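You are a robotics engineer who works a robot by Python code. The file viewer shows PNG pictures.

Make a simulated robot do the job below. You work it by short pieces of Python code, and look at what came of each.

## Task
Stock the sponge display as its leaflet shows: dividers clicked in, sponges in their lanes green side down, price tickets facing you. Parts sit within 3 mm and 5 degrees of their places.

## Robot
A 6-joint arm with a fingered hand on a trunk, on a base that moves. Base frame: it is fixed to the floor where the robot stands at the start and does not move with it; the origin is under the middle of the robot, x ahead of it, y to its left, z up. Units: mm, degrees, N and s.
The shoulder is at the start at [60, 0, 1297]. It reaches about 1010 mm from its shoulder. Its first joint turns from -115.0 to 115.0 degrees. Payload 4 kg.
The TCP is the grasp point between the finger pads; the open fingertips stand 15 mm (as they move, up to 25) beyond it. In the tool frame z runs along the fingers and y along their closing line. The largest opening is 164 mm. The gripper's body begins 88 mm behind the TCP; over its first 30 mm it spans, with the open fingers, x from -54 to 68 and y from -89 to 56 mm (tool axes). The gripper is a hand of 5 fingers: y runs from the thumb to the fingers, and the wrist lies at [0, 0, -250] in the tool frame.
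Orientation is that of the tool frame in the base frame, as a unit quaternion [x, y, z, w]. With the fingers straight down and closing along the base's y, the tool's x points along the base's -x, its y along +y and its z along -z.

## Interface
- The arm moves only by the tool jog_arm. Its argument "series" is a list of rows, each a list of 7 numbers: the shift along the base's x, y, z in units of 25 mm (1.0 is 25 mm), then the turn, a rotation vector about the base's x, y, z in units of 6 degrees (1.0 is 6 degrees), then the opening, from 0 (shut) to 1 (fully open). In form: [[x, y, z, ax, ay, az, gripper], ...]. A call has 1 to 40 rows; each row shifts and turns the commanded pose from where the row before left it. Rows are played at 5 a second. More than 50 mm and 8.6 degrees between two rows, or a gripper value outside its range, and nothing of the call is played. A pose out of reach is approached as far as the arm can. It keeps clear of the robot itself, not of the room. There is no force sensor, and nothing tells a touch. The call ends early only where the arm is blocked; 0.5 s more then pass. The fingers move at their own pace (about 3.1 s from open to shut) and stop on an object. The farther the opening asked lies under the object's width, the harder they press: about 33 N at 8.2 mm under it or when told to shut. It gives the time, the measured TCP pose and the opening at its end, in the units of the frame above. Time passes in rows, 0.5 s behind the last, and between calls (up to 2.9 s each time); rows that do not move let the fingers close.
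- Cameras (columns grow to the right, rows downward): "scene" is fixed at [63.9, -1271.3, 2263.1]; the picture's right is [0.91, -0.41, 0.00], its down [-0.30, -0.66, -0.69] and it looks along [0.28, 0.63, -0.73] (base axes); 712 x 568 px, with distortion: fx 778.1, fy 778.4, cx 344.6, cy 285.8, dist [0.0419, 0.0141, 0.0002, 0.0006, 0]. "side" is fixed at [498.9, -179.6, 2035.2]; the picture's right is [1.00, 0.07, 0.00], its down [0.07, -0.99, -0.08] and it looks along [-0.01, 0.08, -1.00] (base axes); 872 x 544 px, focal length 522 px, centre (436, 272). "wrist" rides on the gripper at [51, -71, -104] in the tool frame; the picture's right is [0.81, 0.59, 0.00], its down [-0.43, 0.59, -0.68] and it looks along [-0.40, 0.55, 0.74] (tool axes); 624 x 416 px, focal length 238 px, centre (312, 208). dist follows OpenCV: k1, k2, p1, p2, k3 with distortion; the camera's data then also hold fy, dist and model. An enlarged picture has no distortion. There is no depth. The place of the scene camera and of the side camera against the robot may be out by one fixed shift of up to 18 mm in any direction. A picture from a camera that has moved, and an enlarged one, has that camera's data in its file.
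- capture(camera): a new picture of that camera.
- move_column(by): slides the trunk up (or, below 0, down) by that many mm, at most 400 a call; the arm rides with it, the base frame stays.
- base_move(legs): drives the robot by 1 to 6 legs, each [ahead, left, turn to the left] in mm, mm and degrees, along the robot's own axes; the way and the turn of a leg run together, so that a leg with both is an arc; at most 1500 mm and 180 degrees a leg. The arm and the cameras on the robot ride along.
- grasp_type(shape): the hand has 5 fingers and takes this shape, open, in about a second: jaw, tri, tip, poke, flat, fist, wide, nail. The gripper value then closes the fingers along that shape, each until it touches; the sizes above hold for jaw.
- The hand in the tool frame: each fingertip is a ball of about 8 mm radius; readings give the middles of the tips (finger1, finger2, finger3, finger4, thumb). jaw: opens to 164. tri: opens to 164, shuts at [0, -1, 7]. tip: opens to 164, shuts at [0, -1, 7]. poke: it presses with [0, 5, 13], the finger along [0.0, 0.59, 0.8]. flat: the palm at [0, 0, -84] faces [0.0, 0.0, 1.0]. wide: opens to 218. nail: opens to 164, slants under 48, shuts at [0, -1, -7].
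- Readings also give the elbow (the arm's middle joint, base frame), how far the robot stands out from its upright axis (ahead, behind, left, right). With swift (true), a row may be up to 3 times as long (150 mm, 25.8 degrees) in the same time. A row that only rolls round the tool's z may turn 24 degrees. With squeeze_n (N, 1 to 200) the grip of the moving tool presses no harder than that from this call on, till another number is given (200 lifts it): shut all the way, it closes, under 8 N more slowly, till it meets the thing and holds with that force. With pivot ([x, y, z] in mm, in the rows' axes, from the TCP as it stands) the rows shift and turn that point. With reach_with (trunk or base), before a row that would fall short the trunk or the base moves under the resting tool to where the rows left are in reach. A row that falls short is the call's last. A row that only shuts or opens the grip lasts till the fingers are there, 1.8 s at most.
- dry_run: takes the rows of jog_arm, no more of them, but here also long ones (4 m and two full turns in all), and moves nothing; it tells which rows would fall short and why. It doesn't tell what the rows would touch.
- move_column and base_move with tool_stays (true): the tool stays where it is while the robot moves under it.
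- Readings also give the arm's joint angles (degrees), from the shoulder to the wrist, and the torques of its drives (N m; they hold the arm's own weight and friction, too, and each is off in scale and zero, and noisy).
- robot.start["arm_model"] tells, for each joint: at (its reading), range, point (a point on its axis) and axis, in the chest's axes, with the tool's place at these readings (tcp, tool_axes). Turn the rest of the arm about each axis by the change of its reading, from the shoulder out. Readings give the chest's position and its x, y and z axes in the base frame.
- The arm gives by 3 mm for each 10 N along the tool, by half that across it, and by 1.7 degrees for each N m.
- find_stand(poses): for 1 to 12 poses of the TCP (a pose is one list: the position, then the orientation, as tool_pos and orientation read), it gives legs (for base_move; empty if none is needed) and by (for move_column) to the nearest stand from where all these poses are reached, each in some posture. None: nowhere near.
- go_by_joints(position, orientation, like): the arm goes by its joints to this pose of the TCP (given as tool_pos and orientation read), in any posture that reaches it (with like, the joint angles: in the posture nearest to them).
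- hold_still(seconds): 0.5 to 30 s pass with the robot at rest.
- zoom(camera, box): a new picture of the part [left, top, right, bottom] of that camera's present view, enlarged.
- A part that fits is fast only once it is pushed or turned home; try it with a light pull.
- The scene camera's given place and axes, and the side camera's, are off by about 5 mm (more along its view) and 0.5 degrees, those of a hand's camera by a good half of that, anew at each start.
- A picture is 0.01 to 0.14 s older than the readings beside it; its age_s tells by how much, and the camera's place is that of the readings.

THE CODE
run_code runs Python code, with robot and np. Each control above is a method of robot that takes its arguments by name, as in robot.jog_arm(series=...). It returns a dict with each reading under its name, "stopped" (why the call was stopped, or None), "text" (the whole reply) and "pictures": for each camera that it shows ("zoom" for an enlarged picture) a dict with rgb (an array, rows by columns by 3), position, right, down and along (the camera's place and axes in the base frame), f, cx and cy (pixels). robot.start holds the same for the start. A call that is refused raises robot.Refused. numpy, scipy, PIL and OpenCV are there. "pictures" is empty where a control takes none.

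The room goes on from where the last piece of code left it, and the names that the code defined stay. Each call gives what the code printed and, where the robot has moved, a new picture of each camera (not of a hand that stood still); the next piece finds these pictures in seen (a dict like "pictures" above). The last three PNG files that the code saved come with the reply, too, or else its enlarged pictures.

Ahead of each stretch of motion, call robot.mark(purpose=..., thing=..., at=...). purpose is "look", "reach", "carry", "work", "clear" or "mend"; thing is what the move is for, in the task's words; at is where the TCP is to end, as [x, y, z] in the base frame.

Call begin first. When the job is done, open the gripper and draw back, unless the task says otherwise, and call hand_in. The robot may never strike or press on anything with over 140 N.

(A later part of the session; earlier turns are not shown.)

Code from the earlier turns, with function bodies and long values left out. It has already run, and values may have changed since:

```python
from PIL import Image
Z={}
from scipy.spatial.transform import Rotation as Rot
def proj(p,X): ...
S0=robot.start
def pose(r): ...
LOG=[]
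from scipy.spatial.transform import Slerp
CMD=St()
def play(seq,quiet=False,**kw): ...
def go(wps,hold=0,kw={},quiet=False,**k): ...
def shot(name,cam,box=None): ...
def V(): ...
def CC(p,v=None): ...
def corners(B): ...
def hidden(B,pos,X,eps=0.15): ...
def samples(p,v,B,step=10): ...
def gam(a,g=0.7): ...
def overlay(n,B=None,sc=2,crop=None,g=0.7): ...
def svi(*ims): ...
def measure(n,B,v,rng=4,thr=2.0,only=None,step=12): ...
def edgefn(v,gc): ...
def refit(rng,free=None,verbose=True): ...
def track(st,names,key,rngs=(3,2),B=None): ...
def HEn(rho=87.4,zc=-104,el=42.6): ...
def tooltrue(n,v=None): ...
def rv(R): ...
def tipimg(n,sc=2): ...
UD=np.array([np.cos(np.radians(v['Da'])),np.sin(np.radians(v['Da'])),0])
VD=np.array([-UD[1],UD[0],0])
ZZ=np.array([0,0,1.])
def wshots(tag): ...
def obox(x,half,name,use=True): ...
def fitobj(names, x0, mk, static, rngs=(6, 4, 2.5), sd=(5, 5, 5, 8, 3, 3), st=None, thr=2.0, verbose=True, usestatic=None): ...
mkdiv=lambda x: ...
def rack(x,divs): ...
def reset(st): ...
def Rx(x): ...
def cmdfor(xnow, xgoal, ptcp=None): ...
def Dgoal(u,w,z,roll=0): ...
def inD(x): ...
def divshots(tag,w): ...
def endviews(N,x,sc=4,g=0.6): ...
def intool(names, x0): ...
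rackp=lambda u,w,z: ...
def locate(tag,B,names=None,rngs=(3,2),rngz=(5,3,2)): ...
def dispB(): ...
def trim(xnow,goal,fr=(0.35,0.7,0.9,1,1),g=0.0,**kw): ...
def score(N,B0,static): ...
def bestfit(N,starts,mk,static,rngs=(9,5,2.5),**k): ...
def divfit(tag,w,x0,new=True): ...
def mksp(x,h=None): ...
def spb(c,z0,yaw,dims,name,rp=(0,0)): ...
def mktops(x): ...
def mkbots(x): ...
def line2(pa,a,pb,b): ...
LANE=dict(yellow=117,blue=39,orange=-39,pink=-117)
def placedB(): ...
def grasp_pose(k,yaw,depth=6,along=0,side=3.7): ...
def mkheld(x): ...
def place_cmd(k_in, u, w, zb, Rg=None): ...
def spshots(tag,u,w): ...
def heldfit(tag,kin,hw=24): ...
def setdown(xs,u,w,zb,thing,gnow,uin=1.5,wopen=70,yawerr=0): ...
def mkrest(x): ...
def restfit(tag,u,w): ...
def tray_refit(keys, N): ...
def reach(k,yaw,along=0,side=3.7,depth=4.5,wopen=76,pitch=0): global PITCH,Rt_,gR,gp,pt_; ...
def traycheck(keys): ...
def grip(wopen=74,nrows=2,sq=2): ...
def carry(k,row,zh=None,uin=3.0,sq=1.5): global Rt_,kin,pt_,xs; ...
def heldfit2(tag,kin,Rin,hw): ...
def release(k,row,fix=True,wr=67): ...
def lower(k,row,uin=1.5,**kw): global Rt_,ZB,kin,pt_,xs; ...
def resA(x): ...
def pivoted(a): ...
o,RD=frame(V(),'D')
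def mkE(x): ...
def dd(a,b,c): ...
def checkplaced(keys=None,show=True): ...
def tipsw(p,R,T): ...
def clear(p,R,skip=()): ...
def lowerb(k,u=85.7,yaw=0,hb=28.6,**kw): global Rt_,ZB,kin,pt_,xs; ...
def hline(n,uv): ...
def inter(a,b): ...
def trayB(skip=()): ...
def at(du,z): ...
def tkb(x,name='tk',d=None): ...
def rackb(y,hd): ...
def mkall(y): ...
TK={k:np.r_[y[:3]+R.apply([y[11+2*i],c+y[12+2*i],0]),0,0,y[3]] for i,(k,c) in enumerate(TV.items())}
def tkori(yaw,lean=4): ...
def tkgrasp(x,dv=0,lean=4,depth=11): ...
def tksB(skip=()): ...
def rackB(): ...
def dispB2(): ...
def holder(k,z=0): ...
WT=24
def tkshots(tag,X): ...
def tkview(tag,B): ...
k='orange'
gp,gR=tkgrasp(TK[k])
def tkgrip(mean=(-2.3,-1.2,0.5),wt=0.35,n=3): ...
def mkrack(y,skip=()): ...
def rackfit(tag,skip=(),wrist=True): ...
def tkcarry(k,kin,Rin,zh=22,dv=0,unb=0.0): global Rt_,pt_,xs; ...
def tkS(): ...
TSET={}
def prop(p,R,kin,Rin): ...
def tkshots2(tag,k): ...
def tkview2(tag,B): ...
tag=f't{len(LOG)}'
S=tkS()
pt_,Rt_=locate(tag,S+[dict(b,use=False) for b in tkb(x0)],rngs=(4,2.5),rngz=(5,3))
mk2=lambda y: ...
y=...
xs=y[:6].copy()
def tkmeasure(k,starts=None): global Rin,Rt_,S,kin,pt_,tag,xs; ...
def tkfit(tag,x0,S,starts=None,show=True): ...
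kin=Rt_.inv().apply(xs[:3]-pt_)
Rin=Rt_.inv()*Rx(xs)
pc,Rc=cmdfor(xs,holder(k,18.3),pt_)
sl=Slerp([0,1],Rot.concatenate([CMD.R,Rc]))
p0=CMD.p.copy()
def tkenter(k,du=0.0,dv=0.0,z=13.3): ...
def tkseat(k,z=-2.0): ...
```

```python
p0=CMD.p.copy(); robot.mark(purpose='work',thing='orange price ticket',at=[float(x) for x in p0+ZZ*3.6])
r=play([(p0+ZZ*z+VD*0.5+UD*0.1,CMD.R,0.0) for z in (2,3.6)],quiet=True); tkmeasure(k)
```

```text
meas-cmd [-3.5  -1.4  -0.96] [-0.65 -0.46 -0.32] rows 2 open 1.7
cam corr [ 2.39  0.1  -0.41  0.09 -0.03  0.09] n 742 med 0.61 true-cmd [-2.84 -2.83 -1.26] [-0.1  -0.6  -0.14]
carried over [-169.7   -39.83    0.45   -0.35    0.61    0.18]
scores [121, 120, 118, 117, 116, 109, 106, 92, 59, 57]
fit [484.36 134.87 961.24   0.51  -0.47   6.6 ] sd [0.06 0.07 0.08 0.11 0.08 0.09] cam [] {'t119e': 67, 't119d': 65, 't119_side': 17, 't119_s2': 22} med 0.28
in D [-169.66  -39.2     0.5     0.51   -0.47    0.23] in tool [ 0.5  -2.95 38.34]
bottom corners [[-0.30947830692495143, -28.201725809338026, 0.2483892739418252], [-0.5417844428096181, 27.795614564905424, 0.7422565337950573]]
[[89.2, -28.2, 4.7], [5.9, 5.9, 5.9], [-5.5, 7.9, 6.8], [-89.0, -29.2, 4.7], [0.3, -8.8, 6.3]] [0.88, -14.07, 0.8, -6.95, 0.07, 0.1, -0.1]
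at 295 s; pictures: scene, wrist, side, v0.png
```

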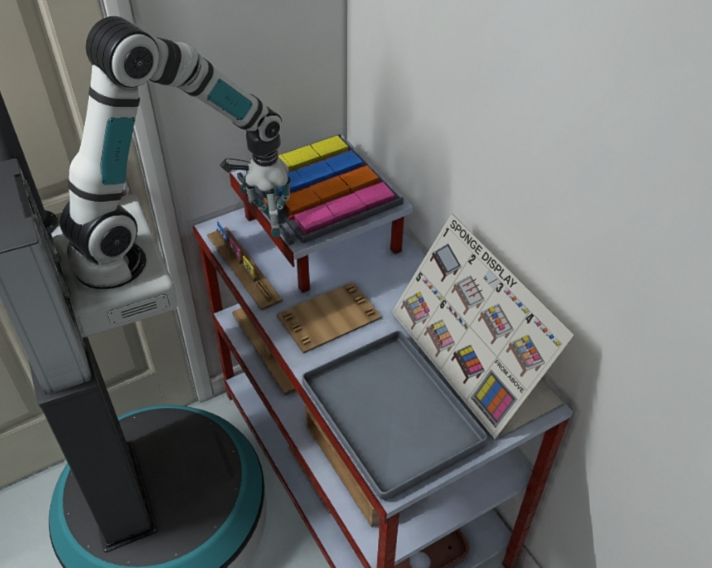

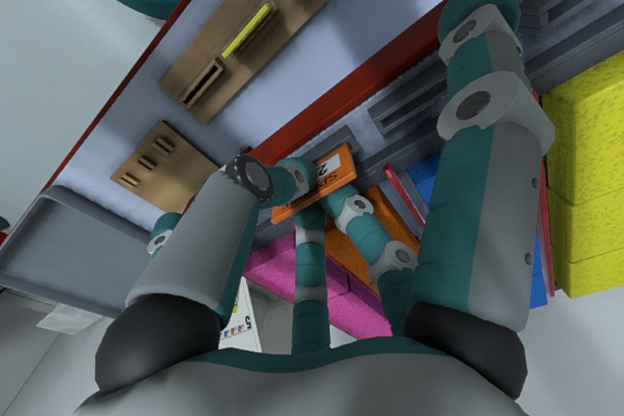

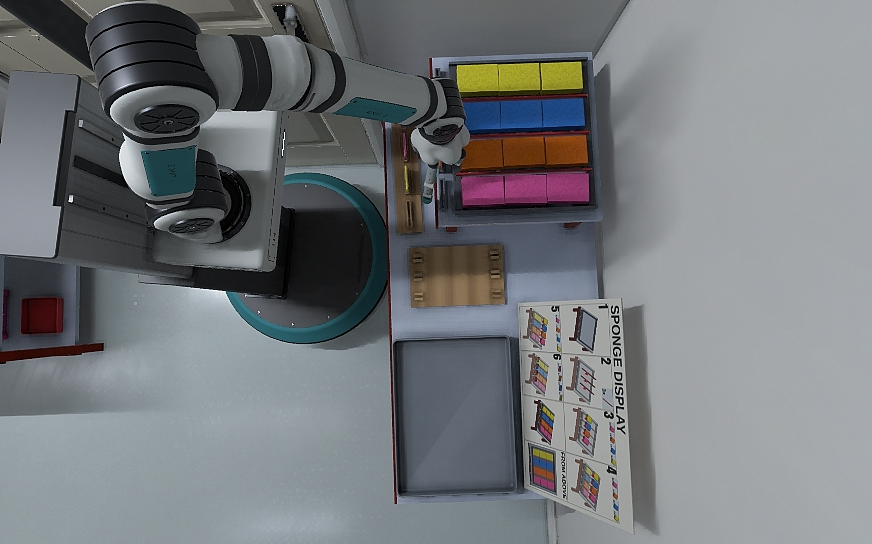

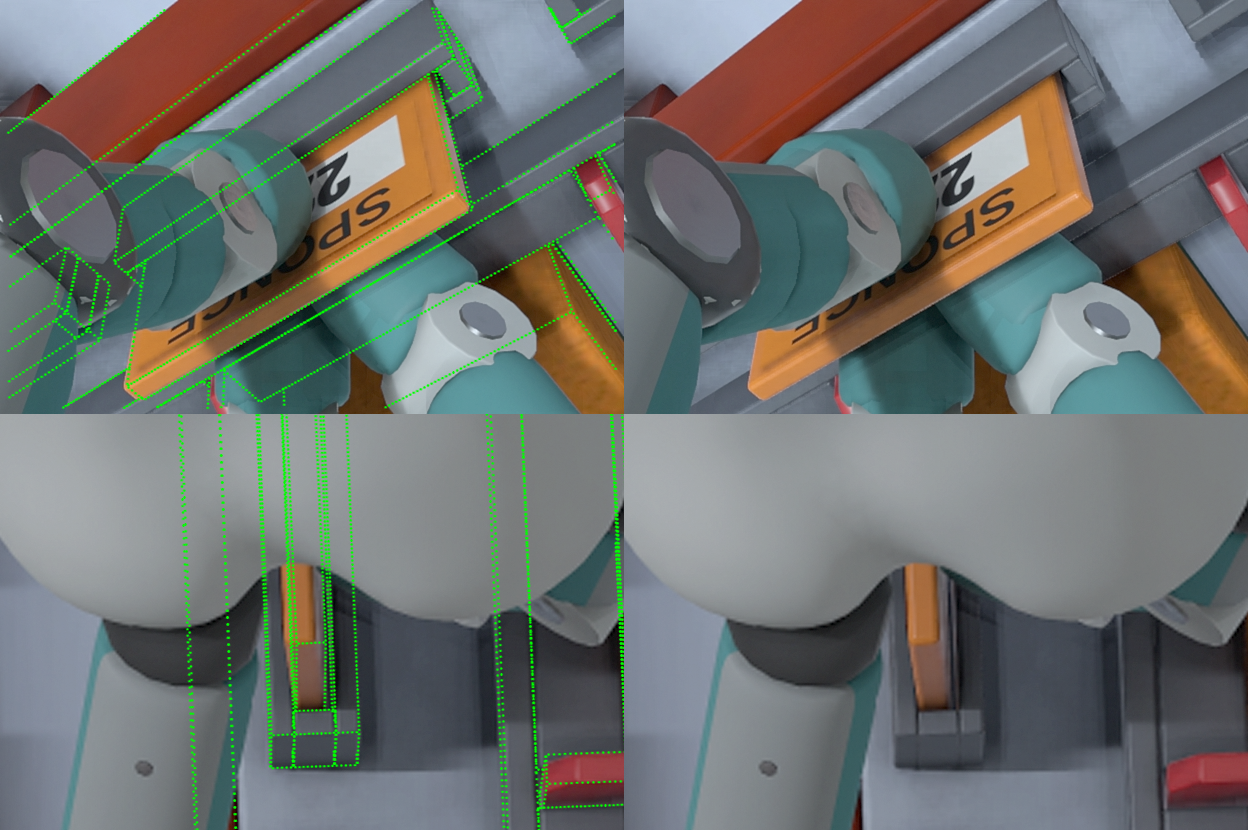

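```python
def tkfit(tag,x0,S,starts=None,show=True):
    shot(tag+'e','wrist',[240,125,395,228]); k_=min(LANE,key=lambda c:abs(LANE[c]-inD(x0)[1])); st=Z[tag]['st']
    c=proj(CC(dict(S0['pictures']['side'],cam='side',st=-1)),holder(k_,25)[:3]-VD*20)[0]; shot(tag+'_s2','side',[float(c[0]-24),float(c[1]-15),float(c[0]+24),float(c[1]+15)])
    N=[tag+'e',tag+'d',tag+'_side',tag+'_s2']; Ns=N[2:]
    starts=starts or [[0,0,0,0,0,0],[0,-1,0,0,0,0],[0,1,0,0,0,0],[-.8,0,0,0,0,0],[.8,0,0,0,0,0],[0,0,0,0,-2,0],[0,0,0,0,2,0],[0,-1,1,0,-1,0],[0,0,-1,1,0,0],[0,-1,2,-2,-2,0],[0,0,2,2,0,0]]
    out=[]
    for d in np.array(starts,float):
        x=fitobj(N,x0+d,tkb,S,rngs=(9,6,4),sd=(2,2,2,2,3,1.5),verbose=False); out.append((score(N[:2],tkb(x),S)+2.5*score(Ns,tkb(x),S),x))
    out.sort(key=lambda t:-t[0]); print('scores',[round(float(a[0])) for a in out])
    x=fitobj(N+Ns+[tag+'a',tag+'c'],out[0][1],tkb,S,rngs=(5,3,2.5),sd=(2,2,2,2,3,1.5),st=st,verbose=False)
    global pt_,Rt_
    pt_,Rt_=tooltrue(tag); print('in D',inD(x),'in tool',Rt_.inv().apply(x[:3]-pt_),'true-cmd',pt_-CMD.p,'side score',round(score(Ns,tkb(x),S)))
    print('bottom corners',((x[:3]+Rx(x).apply([[0,-28,0],[0,28,0]])-holder(k_)[:3])@RD).round(2).tolist())
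    if show:
        B=tkb(x)+S; svi(np.vstack([np.hstack([overlay(tag+'e',B,sc=1)[:414],gam(Z[tag+'e']['rgb'],0.7)[:414]]),np.hstack([overlay(tag+'_s2',B,sc=1)[64:480,124:748],gam(Z[tag+'_s2']['rgb'],0.7)[64:480,124:748]])]))
    return x
p0=CMD.p.copy()+UD*0.7; robot.mark(purpose='work',thing='orange price ticket',at=[float(x) for x in p0-ZZ*7.5])
r=play([(p0+ZZ*z,CMD.R,0.0) for z in (-2,-5,-7.5,-7.5)],quiet=True,squeeze_n=14); print(r['joint torques'])
tkmeasure(k); press=(tag,xs.copy())
r=play([(p0+ZZ*z,CMD.R,0.0) for z in (-3,0,1.5)],quiet=True); tkmeasure(k)
svi(np.vstack([np.hstack([gam(Z[t+'e']['rgb'],0.7)[:414] for t in (press[0],tag)]),np.hstack([gam(Z[t+'_s2']['rgb'],0.7)[64:480,124:748] for t in (press[0],tag)])]))
```

```text
meas-cmd [-3.79  0.03  3.54] [-0.26 -0.2  -0.15] rows 4 open 1.7
[0.43, -10.43, 0.66, -4.89, -0.01, 0.23, -0.04]
cam corr [-0.87  0.9   0.82 -0.02 -0.05 -0.02] n 411 med 0.75 true-cmd [-6.22 -2.37  3.73] [-0.2  -0.31 -0.34]
carried over [-172.43  -38.27   -2.      0.65   -0.22    0.04]
scores [133, 130, 129, 127, 126, 120, 120, 105, 104, 83, 83]
in D [-172.26  -38.11    0.68   -1.07   -1.54   -0.97] in tool [ 0.7  -1.52 36.09] true-cmd [-6.35 -2.19  4.09] side score 20
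bottom corners [[-3.51, -27.1, 1.2], [-2.53, 28.88, 0.16]]
[[89.2, -28.2, 4.7], [5.9, 5.9, 5.9], [-6.0, 5.8, 6.9], [-89.7, -29.3, 4.6], [0.3, -8.8, 6.3]] [0.43, -10.43, 0.66, -4.89, -0.01, 0.23, -0.04]
  meas-cmd [-3.39  0.23 -0.96] [-0.26 -0.03 -0.31] rows 3 open 1.7
cam corr [ 1.4   1.81 -1.18 -0.01 -0.05  0.17] n 777 med 0.63 true-cmd [-2.64 -2.59 -0.69] [-0.21 -0.15 -0.19]
carried over [-167.57  -38.71    4.86   -0.68   -3.24   -0.18]
scores [138, 118, 103, 103, 103, 102, 101, 100, 100, 79, 75]
in D [-168.23  -39.      2.71    0.58   -1.13   -0.02] in tool [ 0.45 -2.74 37.36] true-cmd [-2.22 -2.6  -1.54] side score 21
bottom corners [[1.01, -28.0, 2.43], [1.02, 28.0, 3.0]]
[[89.2, -28.2, 4.7], [5.9, 5.9, 5.9], [-6.0, 5.8, 6.9], [-89.7, -29.3, 4.6], [0.3, -8.8, 6.3]] [0.08, -13.23, 0.81, -6.57, 0.02, 0.01, -0.03]
at 298 s; pictures: scene, wrist, side, v0.png
```

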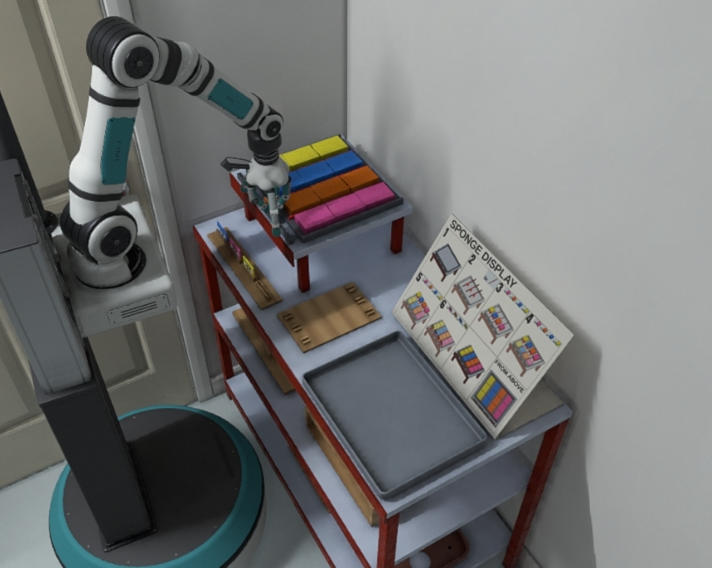

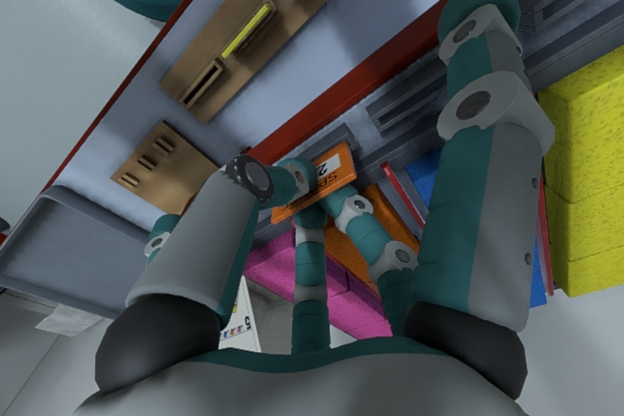

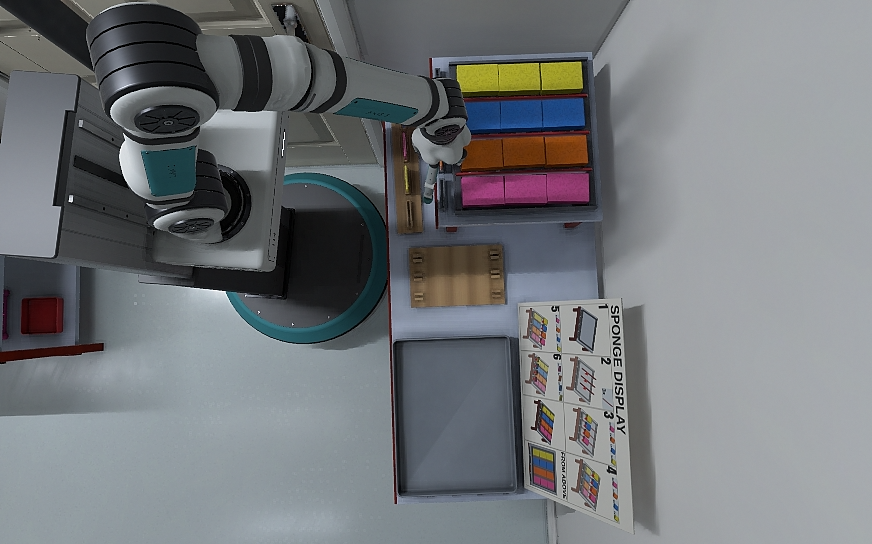

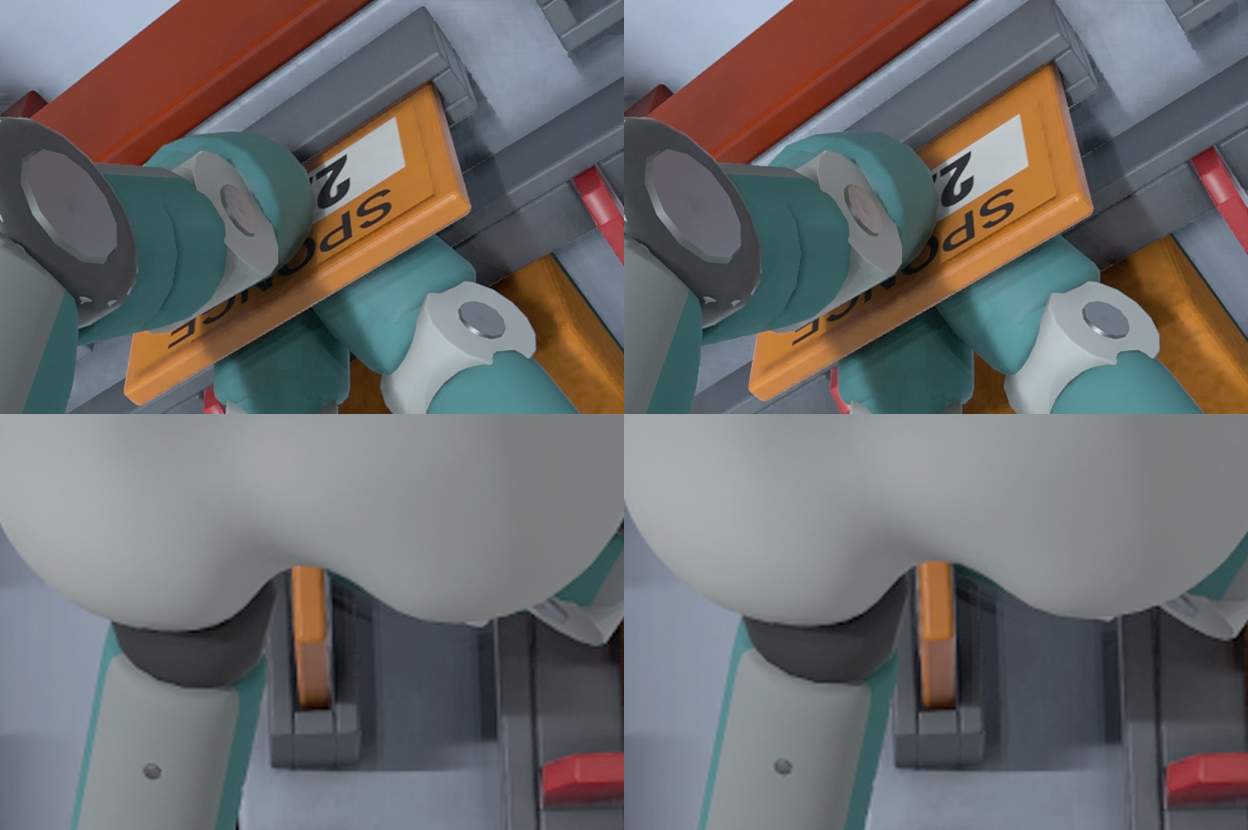

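```python
def tkleave(k,down=0.0,dvup=0.0):
    p1=CMD.p-ZZ*down; seq=[(p1,CMD.R,0.0)] if down else []
    robot.mark(purpose='clear',thing=k+' price ticket',at=[float(x) for x in p1+ZZ*25])
    seq+=[(p1,CMD.R,WT/164),(p1+ZZ*3+VD*dvup*0.1,CMD.R,WT/164),(p1+ZZ*12+VD*dvup*0.5,CMD.R,WT/164),(p1+ZZ*25+VD*dvup,CMD.R,WT/164)]
    play(seq,quiet=True); TSET[k]=holder(k,-0.4)
def tkreach(k,dv=0,lean=3):
    global gp,gR,tag,pt_,Rt_
    gp,gR=tkgrasp(TK[k],dv=dv,lean=lean); hov=gp+ZZ*24+[3.0,2.2,0]
    robot.mark(purpose='reach',thing=k+' price ticket',at=[float(x) for x in gp])
    p0=CMD.p.copy(); zt=p0[2]+14; top=np.r_[(hov-UD*9)[:2],zt]
    wps=[(np.r_[(p0+(top-p0)*0.12)[:2],zt],None,WT),(top,gR,WT),(hov-UD*4+ZZ*50,gR,WT),(hov,gR,WT)]
    r=go(wps,rad=[12,42,25],vmax=40,wmax=8,acc=0.38,vend=0.2,quiet=True)
    tag=f't{len(LOG)}'; tkshots(tag,TK[k][:3]+ZZ*35); B=rackB()+tksB()+tkS()
    pt_,Rt_=locate(tag,B,names=[tag+'a',tag+'c'],rngs=(5,3,2)); print(r['fingertips'],r['joint angles']); tkview(tag,B)
def tkcheck(keys=None):
    tg=f'k{len(LOG)}'; out=[]
    for kk in keys or list(TSET):
        N=[]
        for cn,hw,hh in (('scene',24,19),('side',32,20)):
            c=proj(CC(dict(S0['pictures'][cn],cam=cn,st=-1)),holder(kk,22)[:3])[0]; n=f'{tg}{kk}{cn}'; shot(n,cn,[float(c[0]-hw),float(c[1]-hh),float(c[0]+hw),float(c[1]+hh)]); N.append(n)
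        S_=dispB2()+placedB()+[b for k2,x in TSET.items() if k2!=kk for b in tkb(x,'set'+k2)]
        x=bestfit(N,[holder(kk,-0.4)+[0,0,0,0,a,0] for a in (0,-2.5,2.5,-5,5)],tkb,S_,rngs=(8,5,3),sd=(1,1,1,1,4,1.5)); TSET[kk]=x; print(kk,'ticket in D',inD(x)-[V()['tu'],LANE[kk],0,0,0,0])
        out.append(np.hstack([overlay(N[0],tkb(x)+S_,sc=1)[12:556],overlay(N[1],tkb(x)+S_,sc=1)[:544,200:672]]))
    return out
rackfit(tag,('orange',)); 
tkleave('orange',down=3.4)
k='yellow'; tkreach(k,dv=-8); out=tkcheck(); Image.fromarray(out[0]).save('v1.png')
```

```text
scores [728, 728, 728, 728, 728, 727, 238]
fit [402.44 156.86   7.88] sd [0.01 0.04 0.01] cam [] {'t121_r0': 361, 't121_r1': 408, 't121_r2': 183, 't121_r3': 274} med 0.42
rack moved [ 0.87 -0.02  0.28]
  meas-cmd [-3.29  0.03 -1.96] [-0.26 -0.03 -0.31] rows 5 open 23.8
  meas-cmd [-3.02  0.41 -0.31] [-0.28 -0.03 -0.1 ] rows 10 open 23.8
cam corr [ 0.32  0.38  0.35  0.01 -0.17  0.06] n 609 med 0.43 true-cmd [-2.92 -0.83  1.26] [-0.1  -0.24 -0.04]
[[112.9, -35.9, -11.2], [12.0, 16.0, 6.0], [-11.9, 16.0, 6.8], [-113.3, -36.2, -11.0], [0.0, -20.3, 7.1]] [-22.6, 27.4, 0.0, 137.4, -4.5, 12.4, 19.2]
scores [67, 62, 40, 39, 31]
fit [484.58 136.15 960.36   0.85  -0.16   6.47] sd [0.08 0.19 0.12 0.25 0.13 0.05] cam [] {'k123orangescene': 58, 'k123orangeside': 58} med 0.41
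orange ticket in D [-0.06  1.04 -0.38  0.85 -0.16  0.11]
at 303 s; pictures: scene, wrist, side, v0.png, v1.png
```

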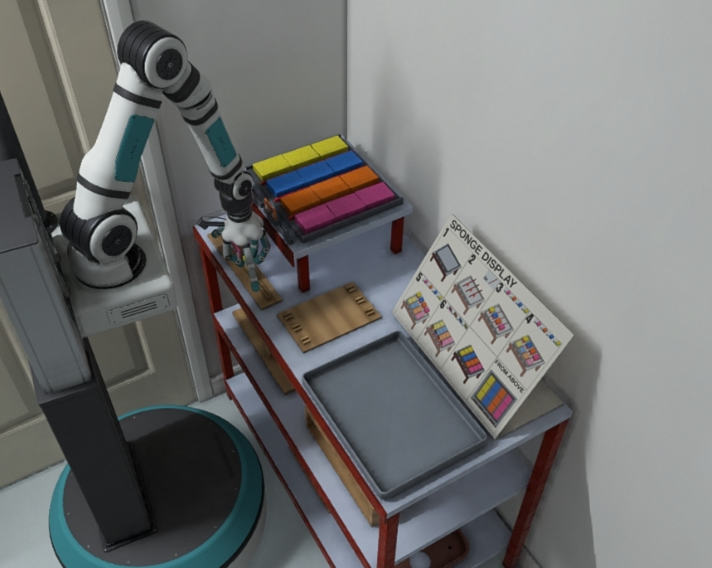

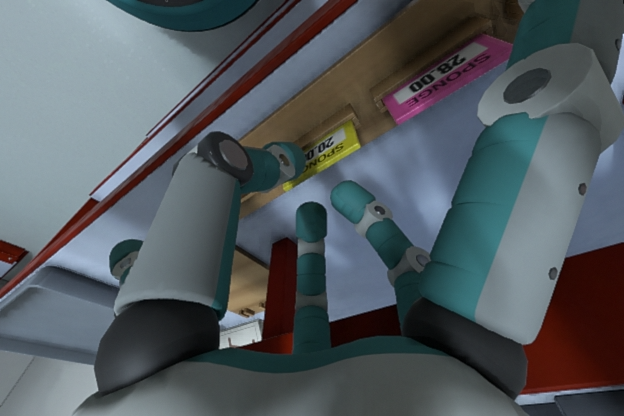

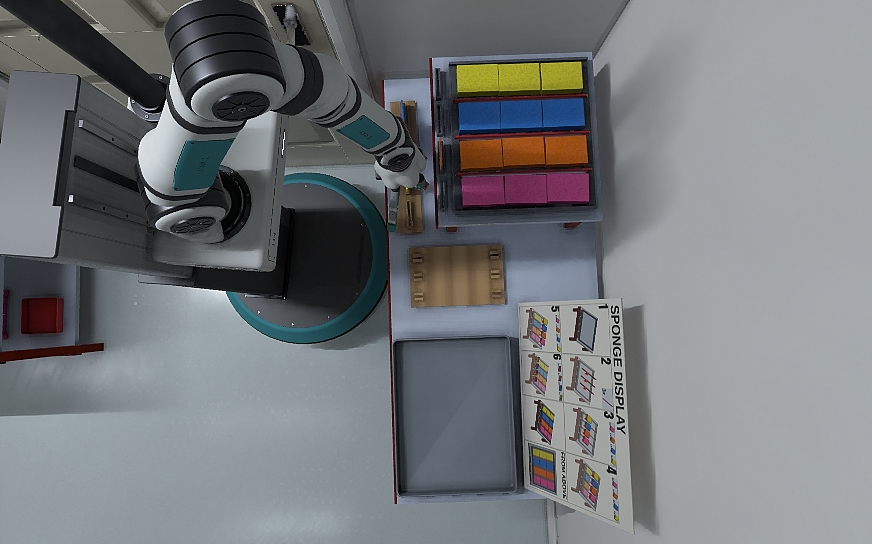

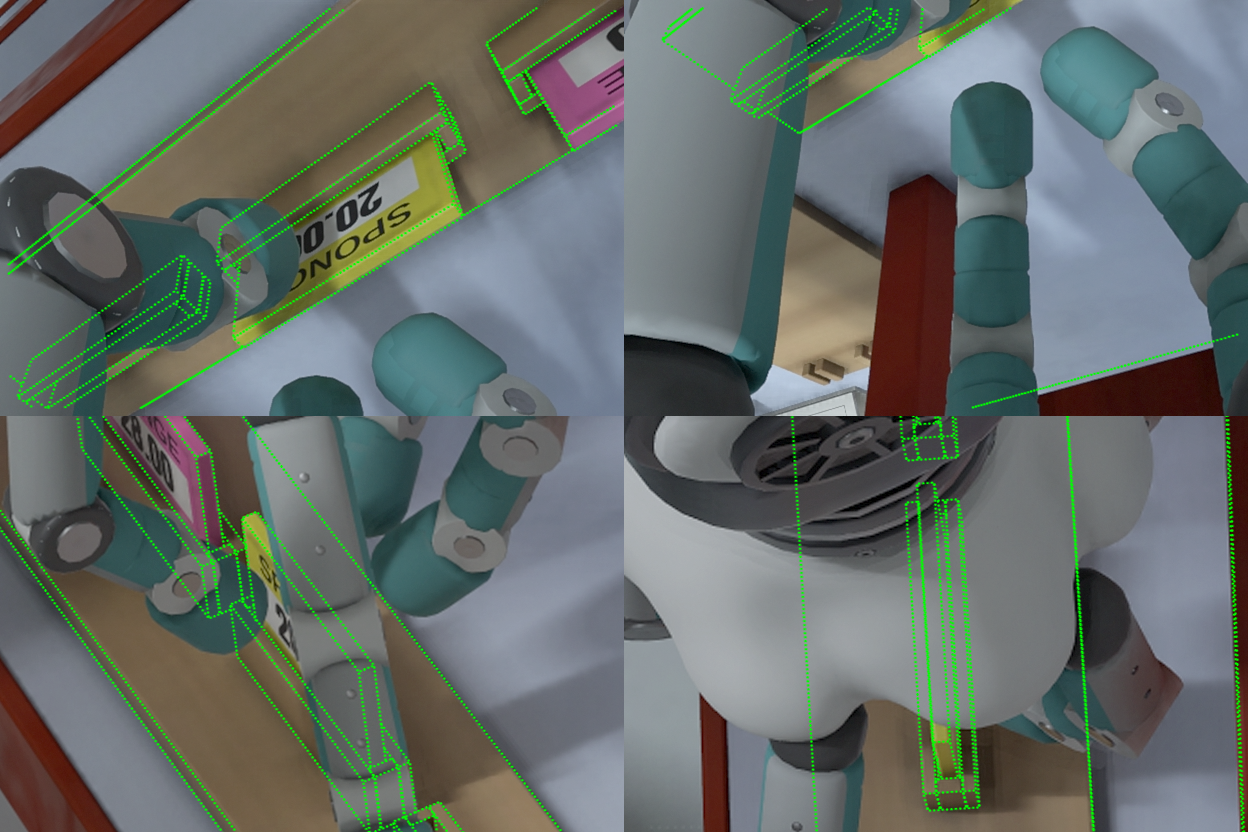

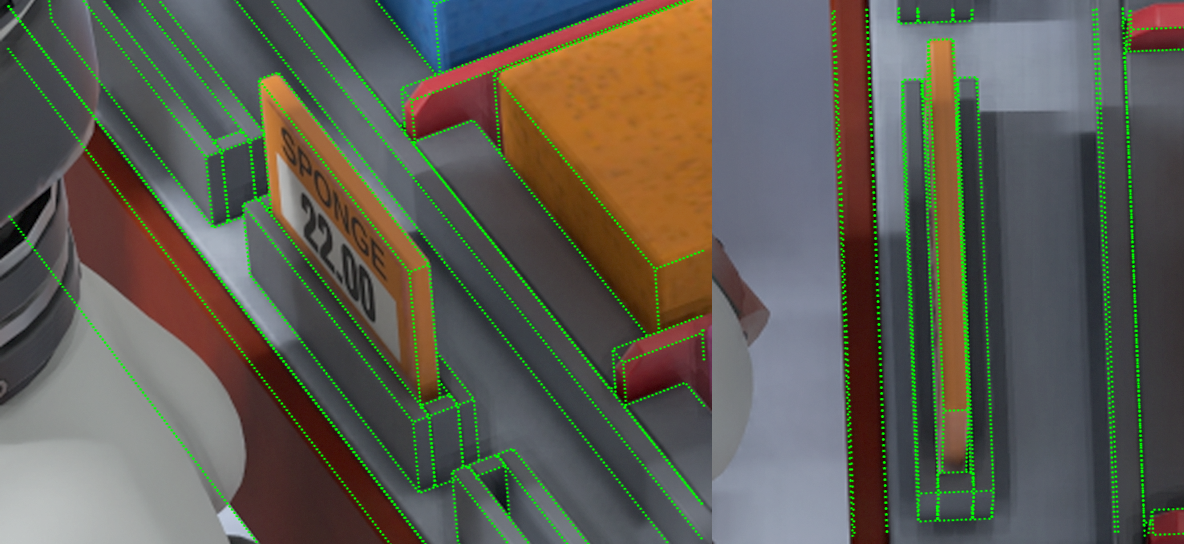

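```python
r=tkgrip(mean=(-3.3,-1.8,0.3),wt=0.5)
assert r['opening']<5
kin=np.array([8.2,-2.6,38.3]); Rin=tkori(0,2.3).inv()
tkcarry(k,kin,Rin,zh=21.5,dv=1.5)
tkmeasure(k)
```

```text
meas-cmd [-3.73  1.09  1.37] [-0.28 -0.03 -0.1 ] rows 7 open 0.0
[[102.3, -32.4, -3.2], [7.4, 7.9, 8.0], [-6.1, 8.0, 7.8], [-104.0, -34.3, -3.2], [-0.1, -7.7, 7.1]]
  meas-cmd [-4.16  2.48 -1.21] [-0.28 -0.15  0.11] rows 15 open 0.0
[[89.9, -29.8, 5.0], [7.4, 7.9, 8.0], [-6.1, 8.0, 7.8], [-88.1, -29.3, 4.3], [-0.4, -6.7, 5.8]] [-39.0, 21.1, 0.0, 112.7, -2.2, 44.3, 34.1]
cam corr [ 2.16  0.61 -0.91  0.1  -0.02  0.11] n 431 med 0.68 true-cmd [-3.05 -0.16 -1.96] [-0.16 -0.24  0.08]
carried over [-169.74  118.72   19.5    -0.26   -0.04    0.07]
scores [266, 266, 265, 265, 264, 264, 264, 254, 187, 176, 166]
in D [-169.51  119.64   20.29   -0.1    -0.19   -0.9 ] in tool [ 9.06 -2.07 38.12] true-cmd [-3.25 -0.05 -1.35] side score 55
bottom corners [[-0.72, -25.36, 20.34], [0.17, 30.63, 20.24]]
[[89.9, -29.8, 5.0], [7.4, 7.9, 8.0], [-6.1, 8.0, 7.8], [-88.1, -29.3, 4.3], [-0.4, -6.7, 5.8]] [0.91, -16.11, 0.82, -7.34, -0.05, -0.06, -0.1]
at 309 s; pictures: scene, wrist, side, v0.png
```

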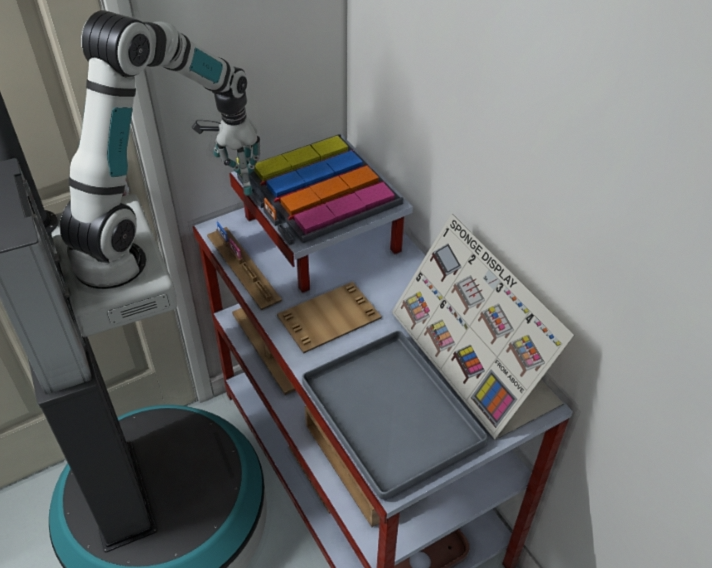

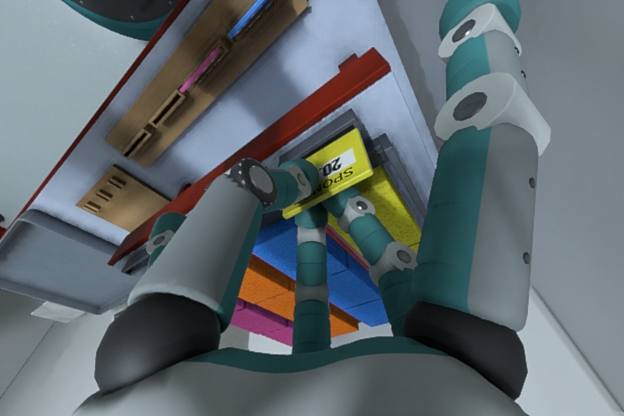

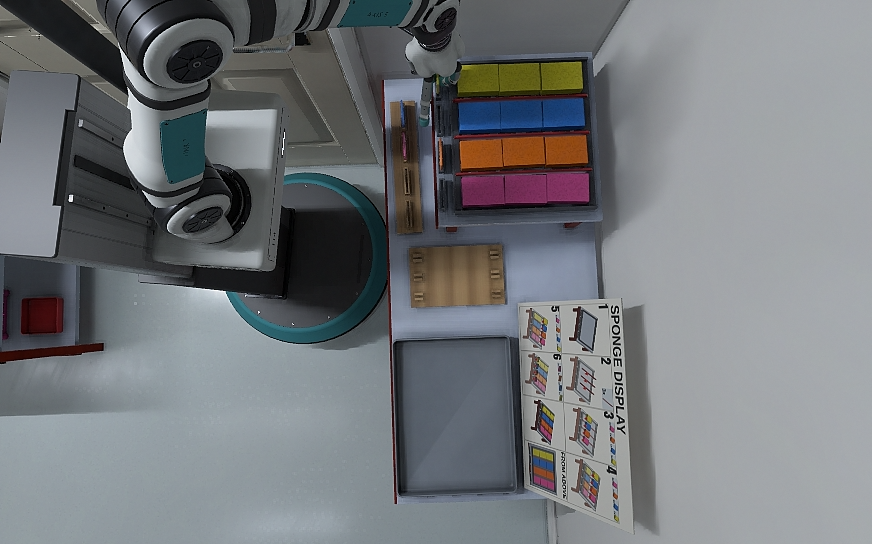

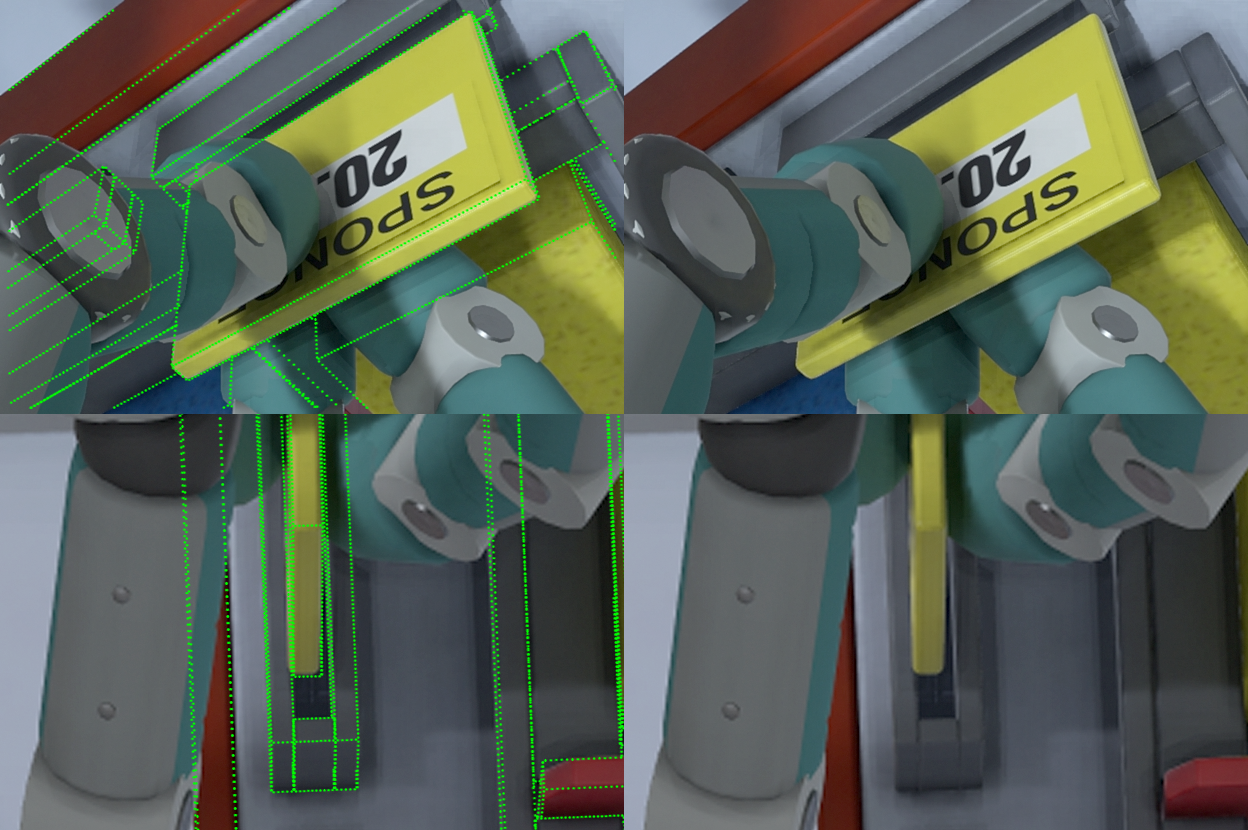

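```python
def tkalign(k,du=0.3,dv=0.0,z=18.0):
    goal=holder(k,z); goal[:3]+=UD*du+VD*dv
    pc,Rc=cmdfor(xs,goal,pt_); sl=Slerp([0,1],Rot.concatenate([CMD.R,Rc])); p0=CMD.p.copy()
    return play([(p0+(pc-p0)*[a,a,b],sl(a),0.0) for a,b in ((.5,.3),(.9,.75),(1,1))],quiet=True)
r=tkalign(k); tkmeasure(k)
```

```text
meas-cmd [-2.39  0.46 -1.1 ] [-0.55 -0.2  -0.31] rows 3 open 0.0
cam corr [ 2.5   0.15  0.1   0.07 -0.04  0.09] n 466 med 0.72 true-cmd [-2.07 -1.56 -1.48] [-0.04 -0.44 -0.19]
carried over [-167.64  115.41   17.88    0.05   -0.38   -0.21]
scores [245, 244, 243, 240, 240, 240, 240, 213, 205, 193, 170]
in D [-168.05  115.67   18.77    0.43   -0.56    0.01] in tool [ 9.31 -2.18 37.67] true-cmd [-2.23 -1.59 -1.03] side score 46
bottom corners [[1.2, -29.33, 18.56], [1.18, 26.67, 18.98]]
[[89.9, -29.8, 5.0], [7.4, 7.9, 8.0], [-6.1, 8.0, 7.8], [-88.1, -29.3, 4.3], [-0.4, -6.7, 5.8]] [0.84, -15.49, 0.8, -7.89, -0.03, 0.04, -0.09]
at 310 s; pictures: scene, wrist, side, v0.png
```

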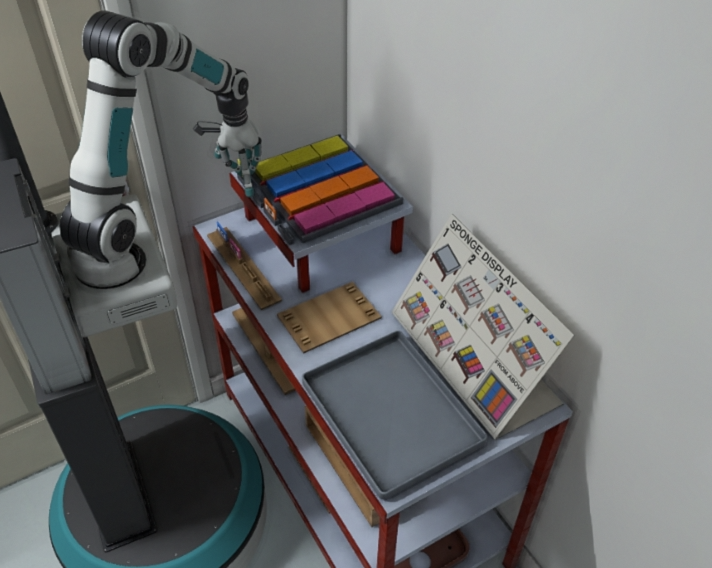

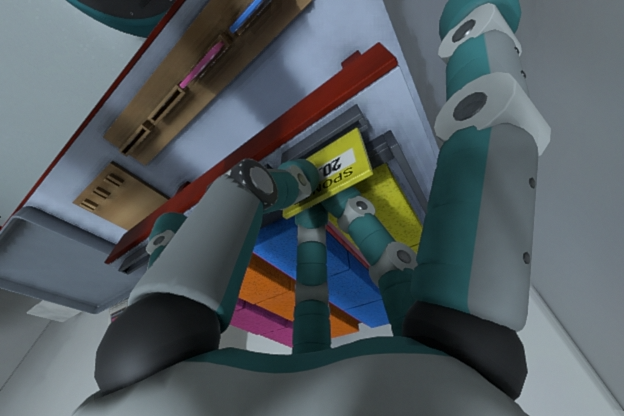

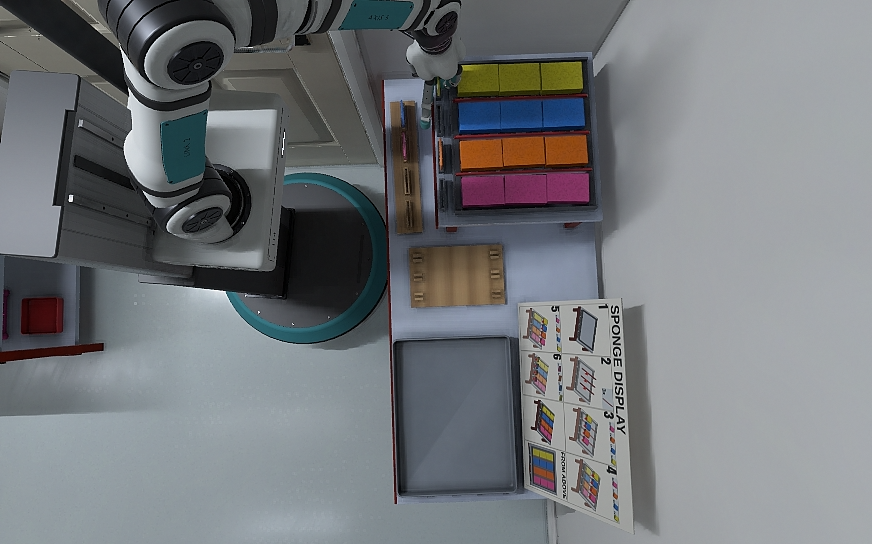

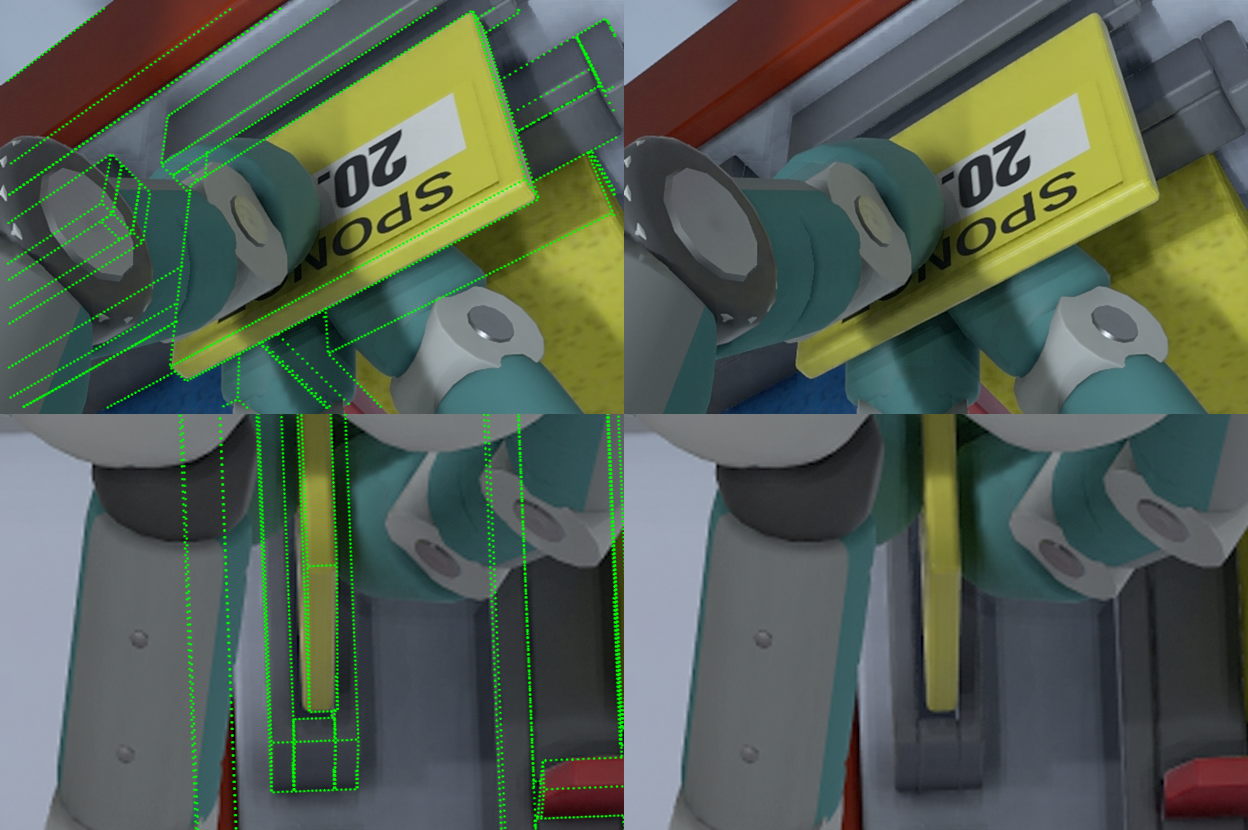

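```python
r=tkenter(k,du=0.8,dv=0.05); tkmeasure(k)
```

```text
meas-cmd [-2.55 -0.11  0.04] [-0.31 -0.35 -0.29] rows 4 open 0.0
cam corr [ 2.    0.28 -1.4   0.1   0.    0.16] n 450 med 0.68 true-cmd [-1.41 -1.86 -0.8 ] [ 0.26 -0.4  -0.2 ]
carried over [-167.42  116.81   13.56    0.4    -0.75    0.01]
scores [245, 244, 242, 239, 237, 235, 235, 222, 219, 175, 138]
in D [-167.82  117.17   13.21    1.22    0.41   -0.95] in tool [ 9.67 -2.44 38.27] true-cmd [-1.52 -1.8  -0.52] side score 47
bottom corners [[0.95, -27.82, 12.62], [1.89, 28.16, 13.81]]
[[89.9, -29.8, 5.0], [5.8, 8.3, 8.3], [-6.1, 8.0, 7.8], [-88.1, -29.3, 4.3], [-0.4, -6.7, 5.8]] [0.39, -16.06, 0.68, -7.57, -0.05, -0.14, 0.02]
at 311 s; pictures: scene, wrist, side, v0.png
```

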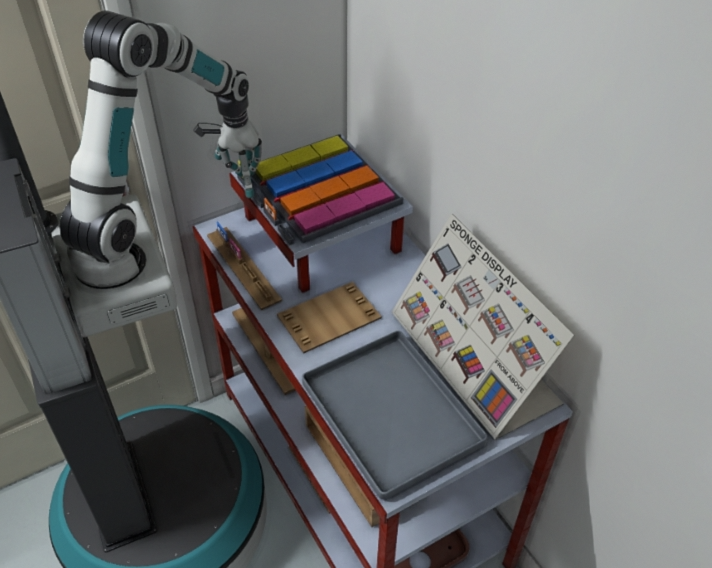

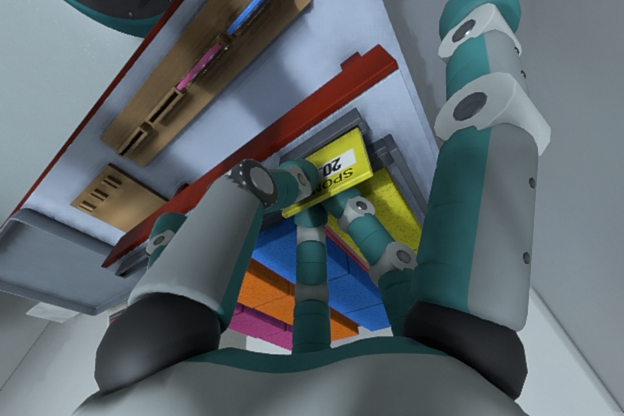

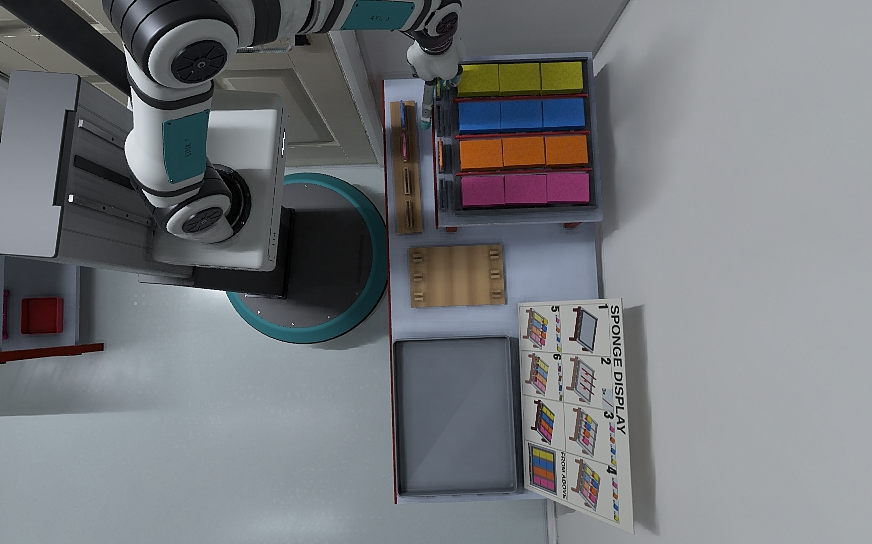

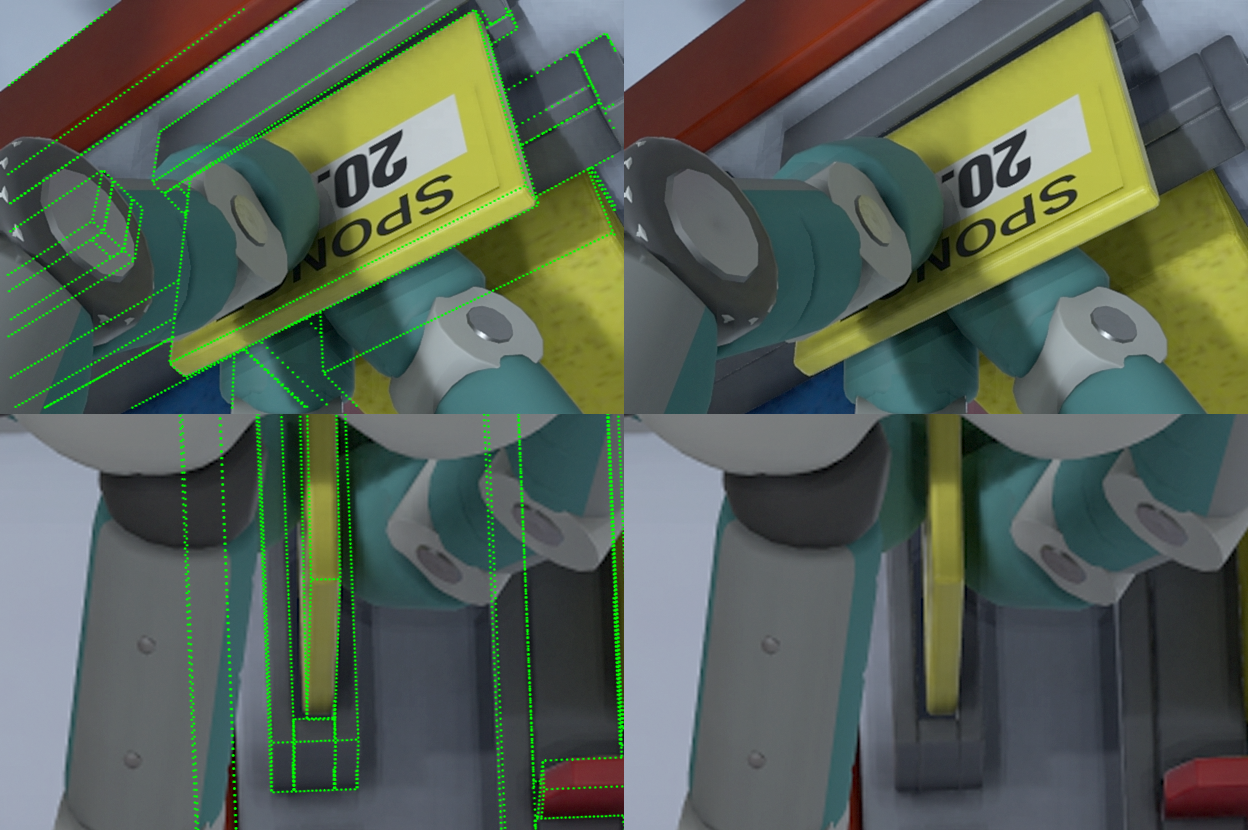

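```python
shot(tag+'z','wrist',[315,112,390,162]); B=tkb(xs)+S
c=proj(CC(dict(S0['pictures']['scene'],cam='scene',st=-1)),holder(k,20)[:3])[0]; shot(tag+'q','scene',[float(c[0]-15),float(c[1]-12),float(c[0]+15),float(c[1]+12)])
svi(np.hstack([gam(Z[tag+'z']['rgb'],0.7),overlay(tag+'z',B,sc=1)]),np.hstack([gam(Z[tag+'q']['rgb'],0.7),overlay(tag+'q',B,sc=1)]),np.hstack([gam(Z[t+'_side']['rgb'],0.7)[:,200:672] for t in ('t126',tag)]))
print(tag)
```

```text
t127
at 311 s; pictures: v0.png, v1.png, v2.png
```

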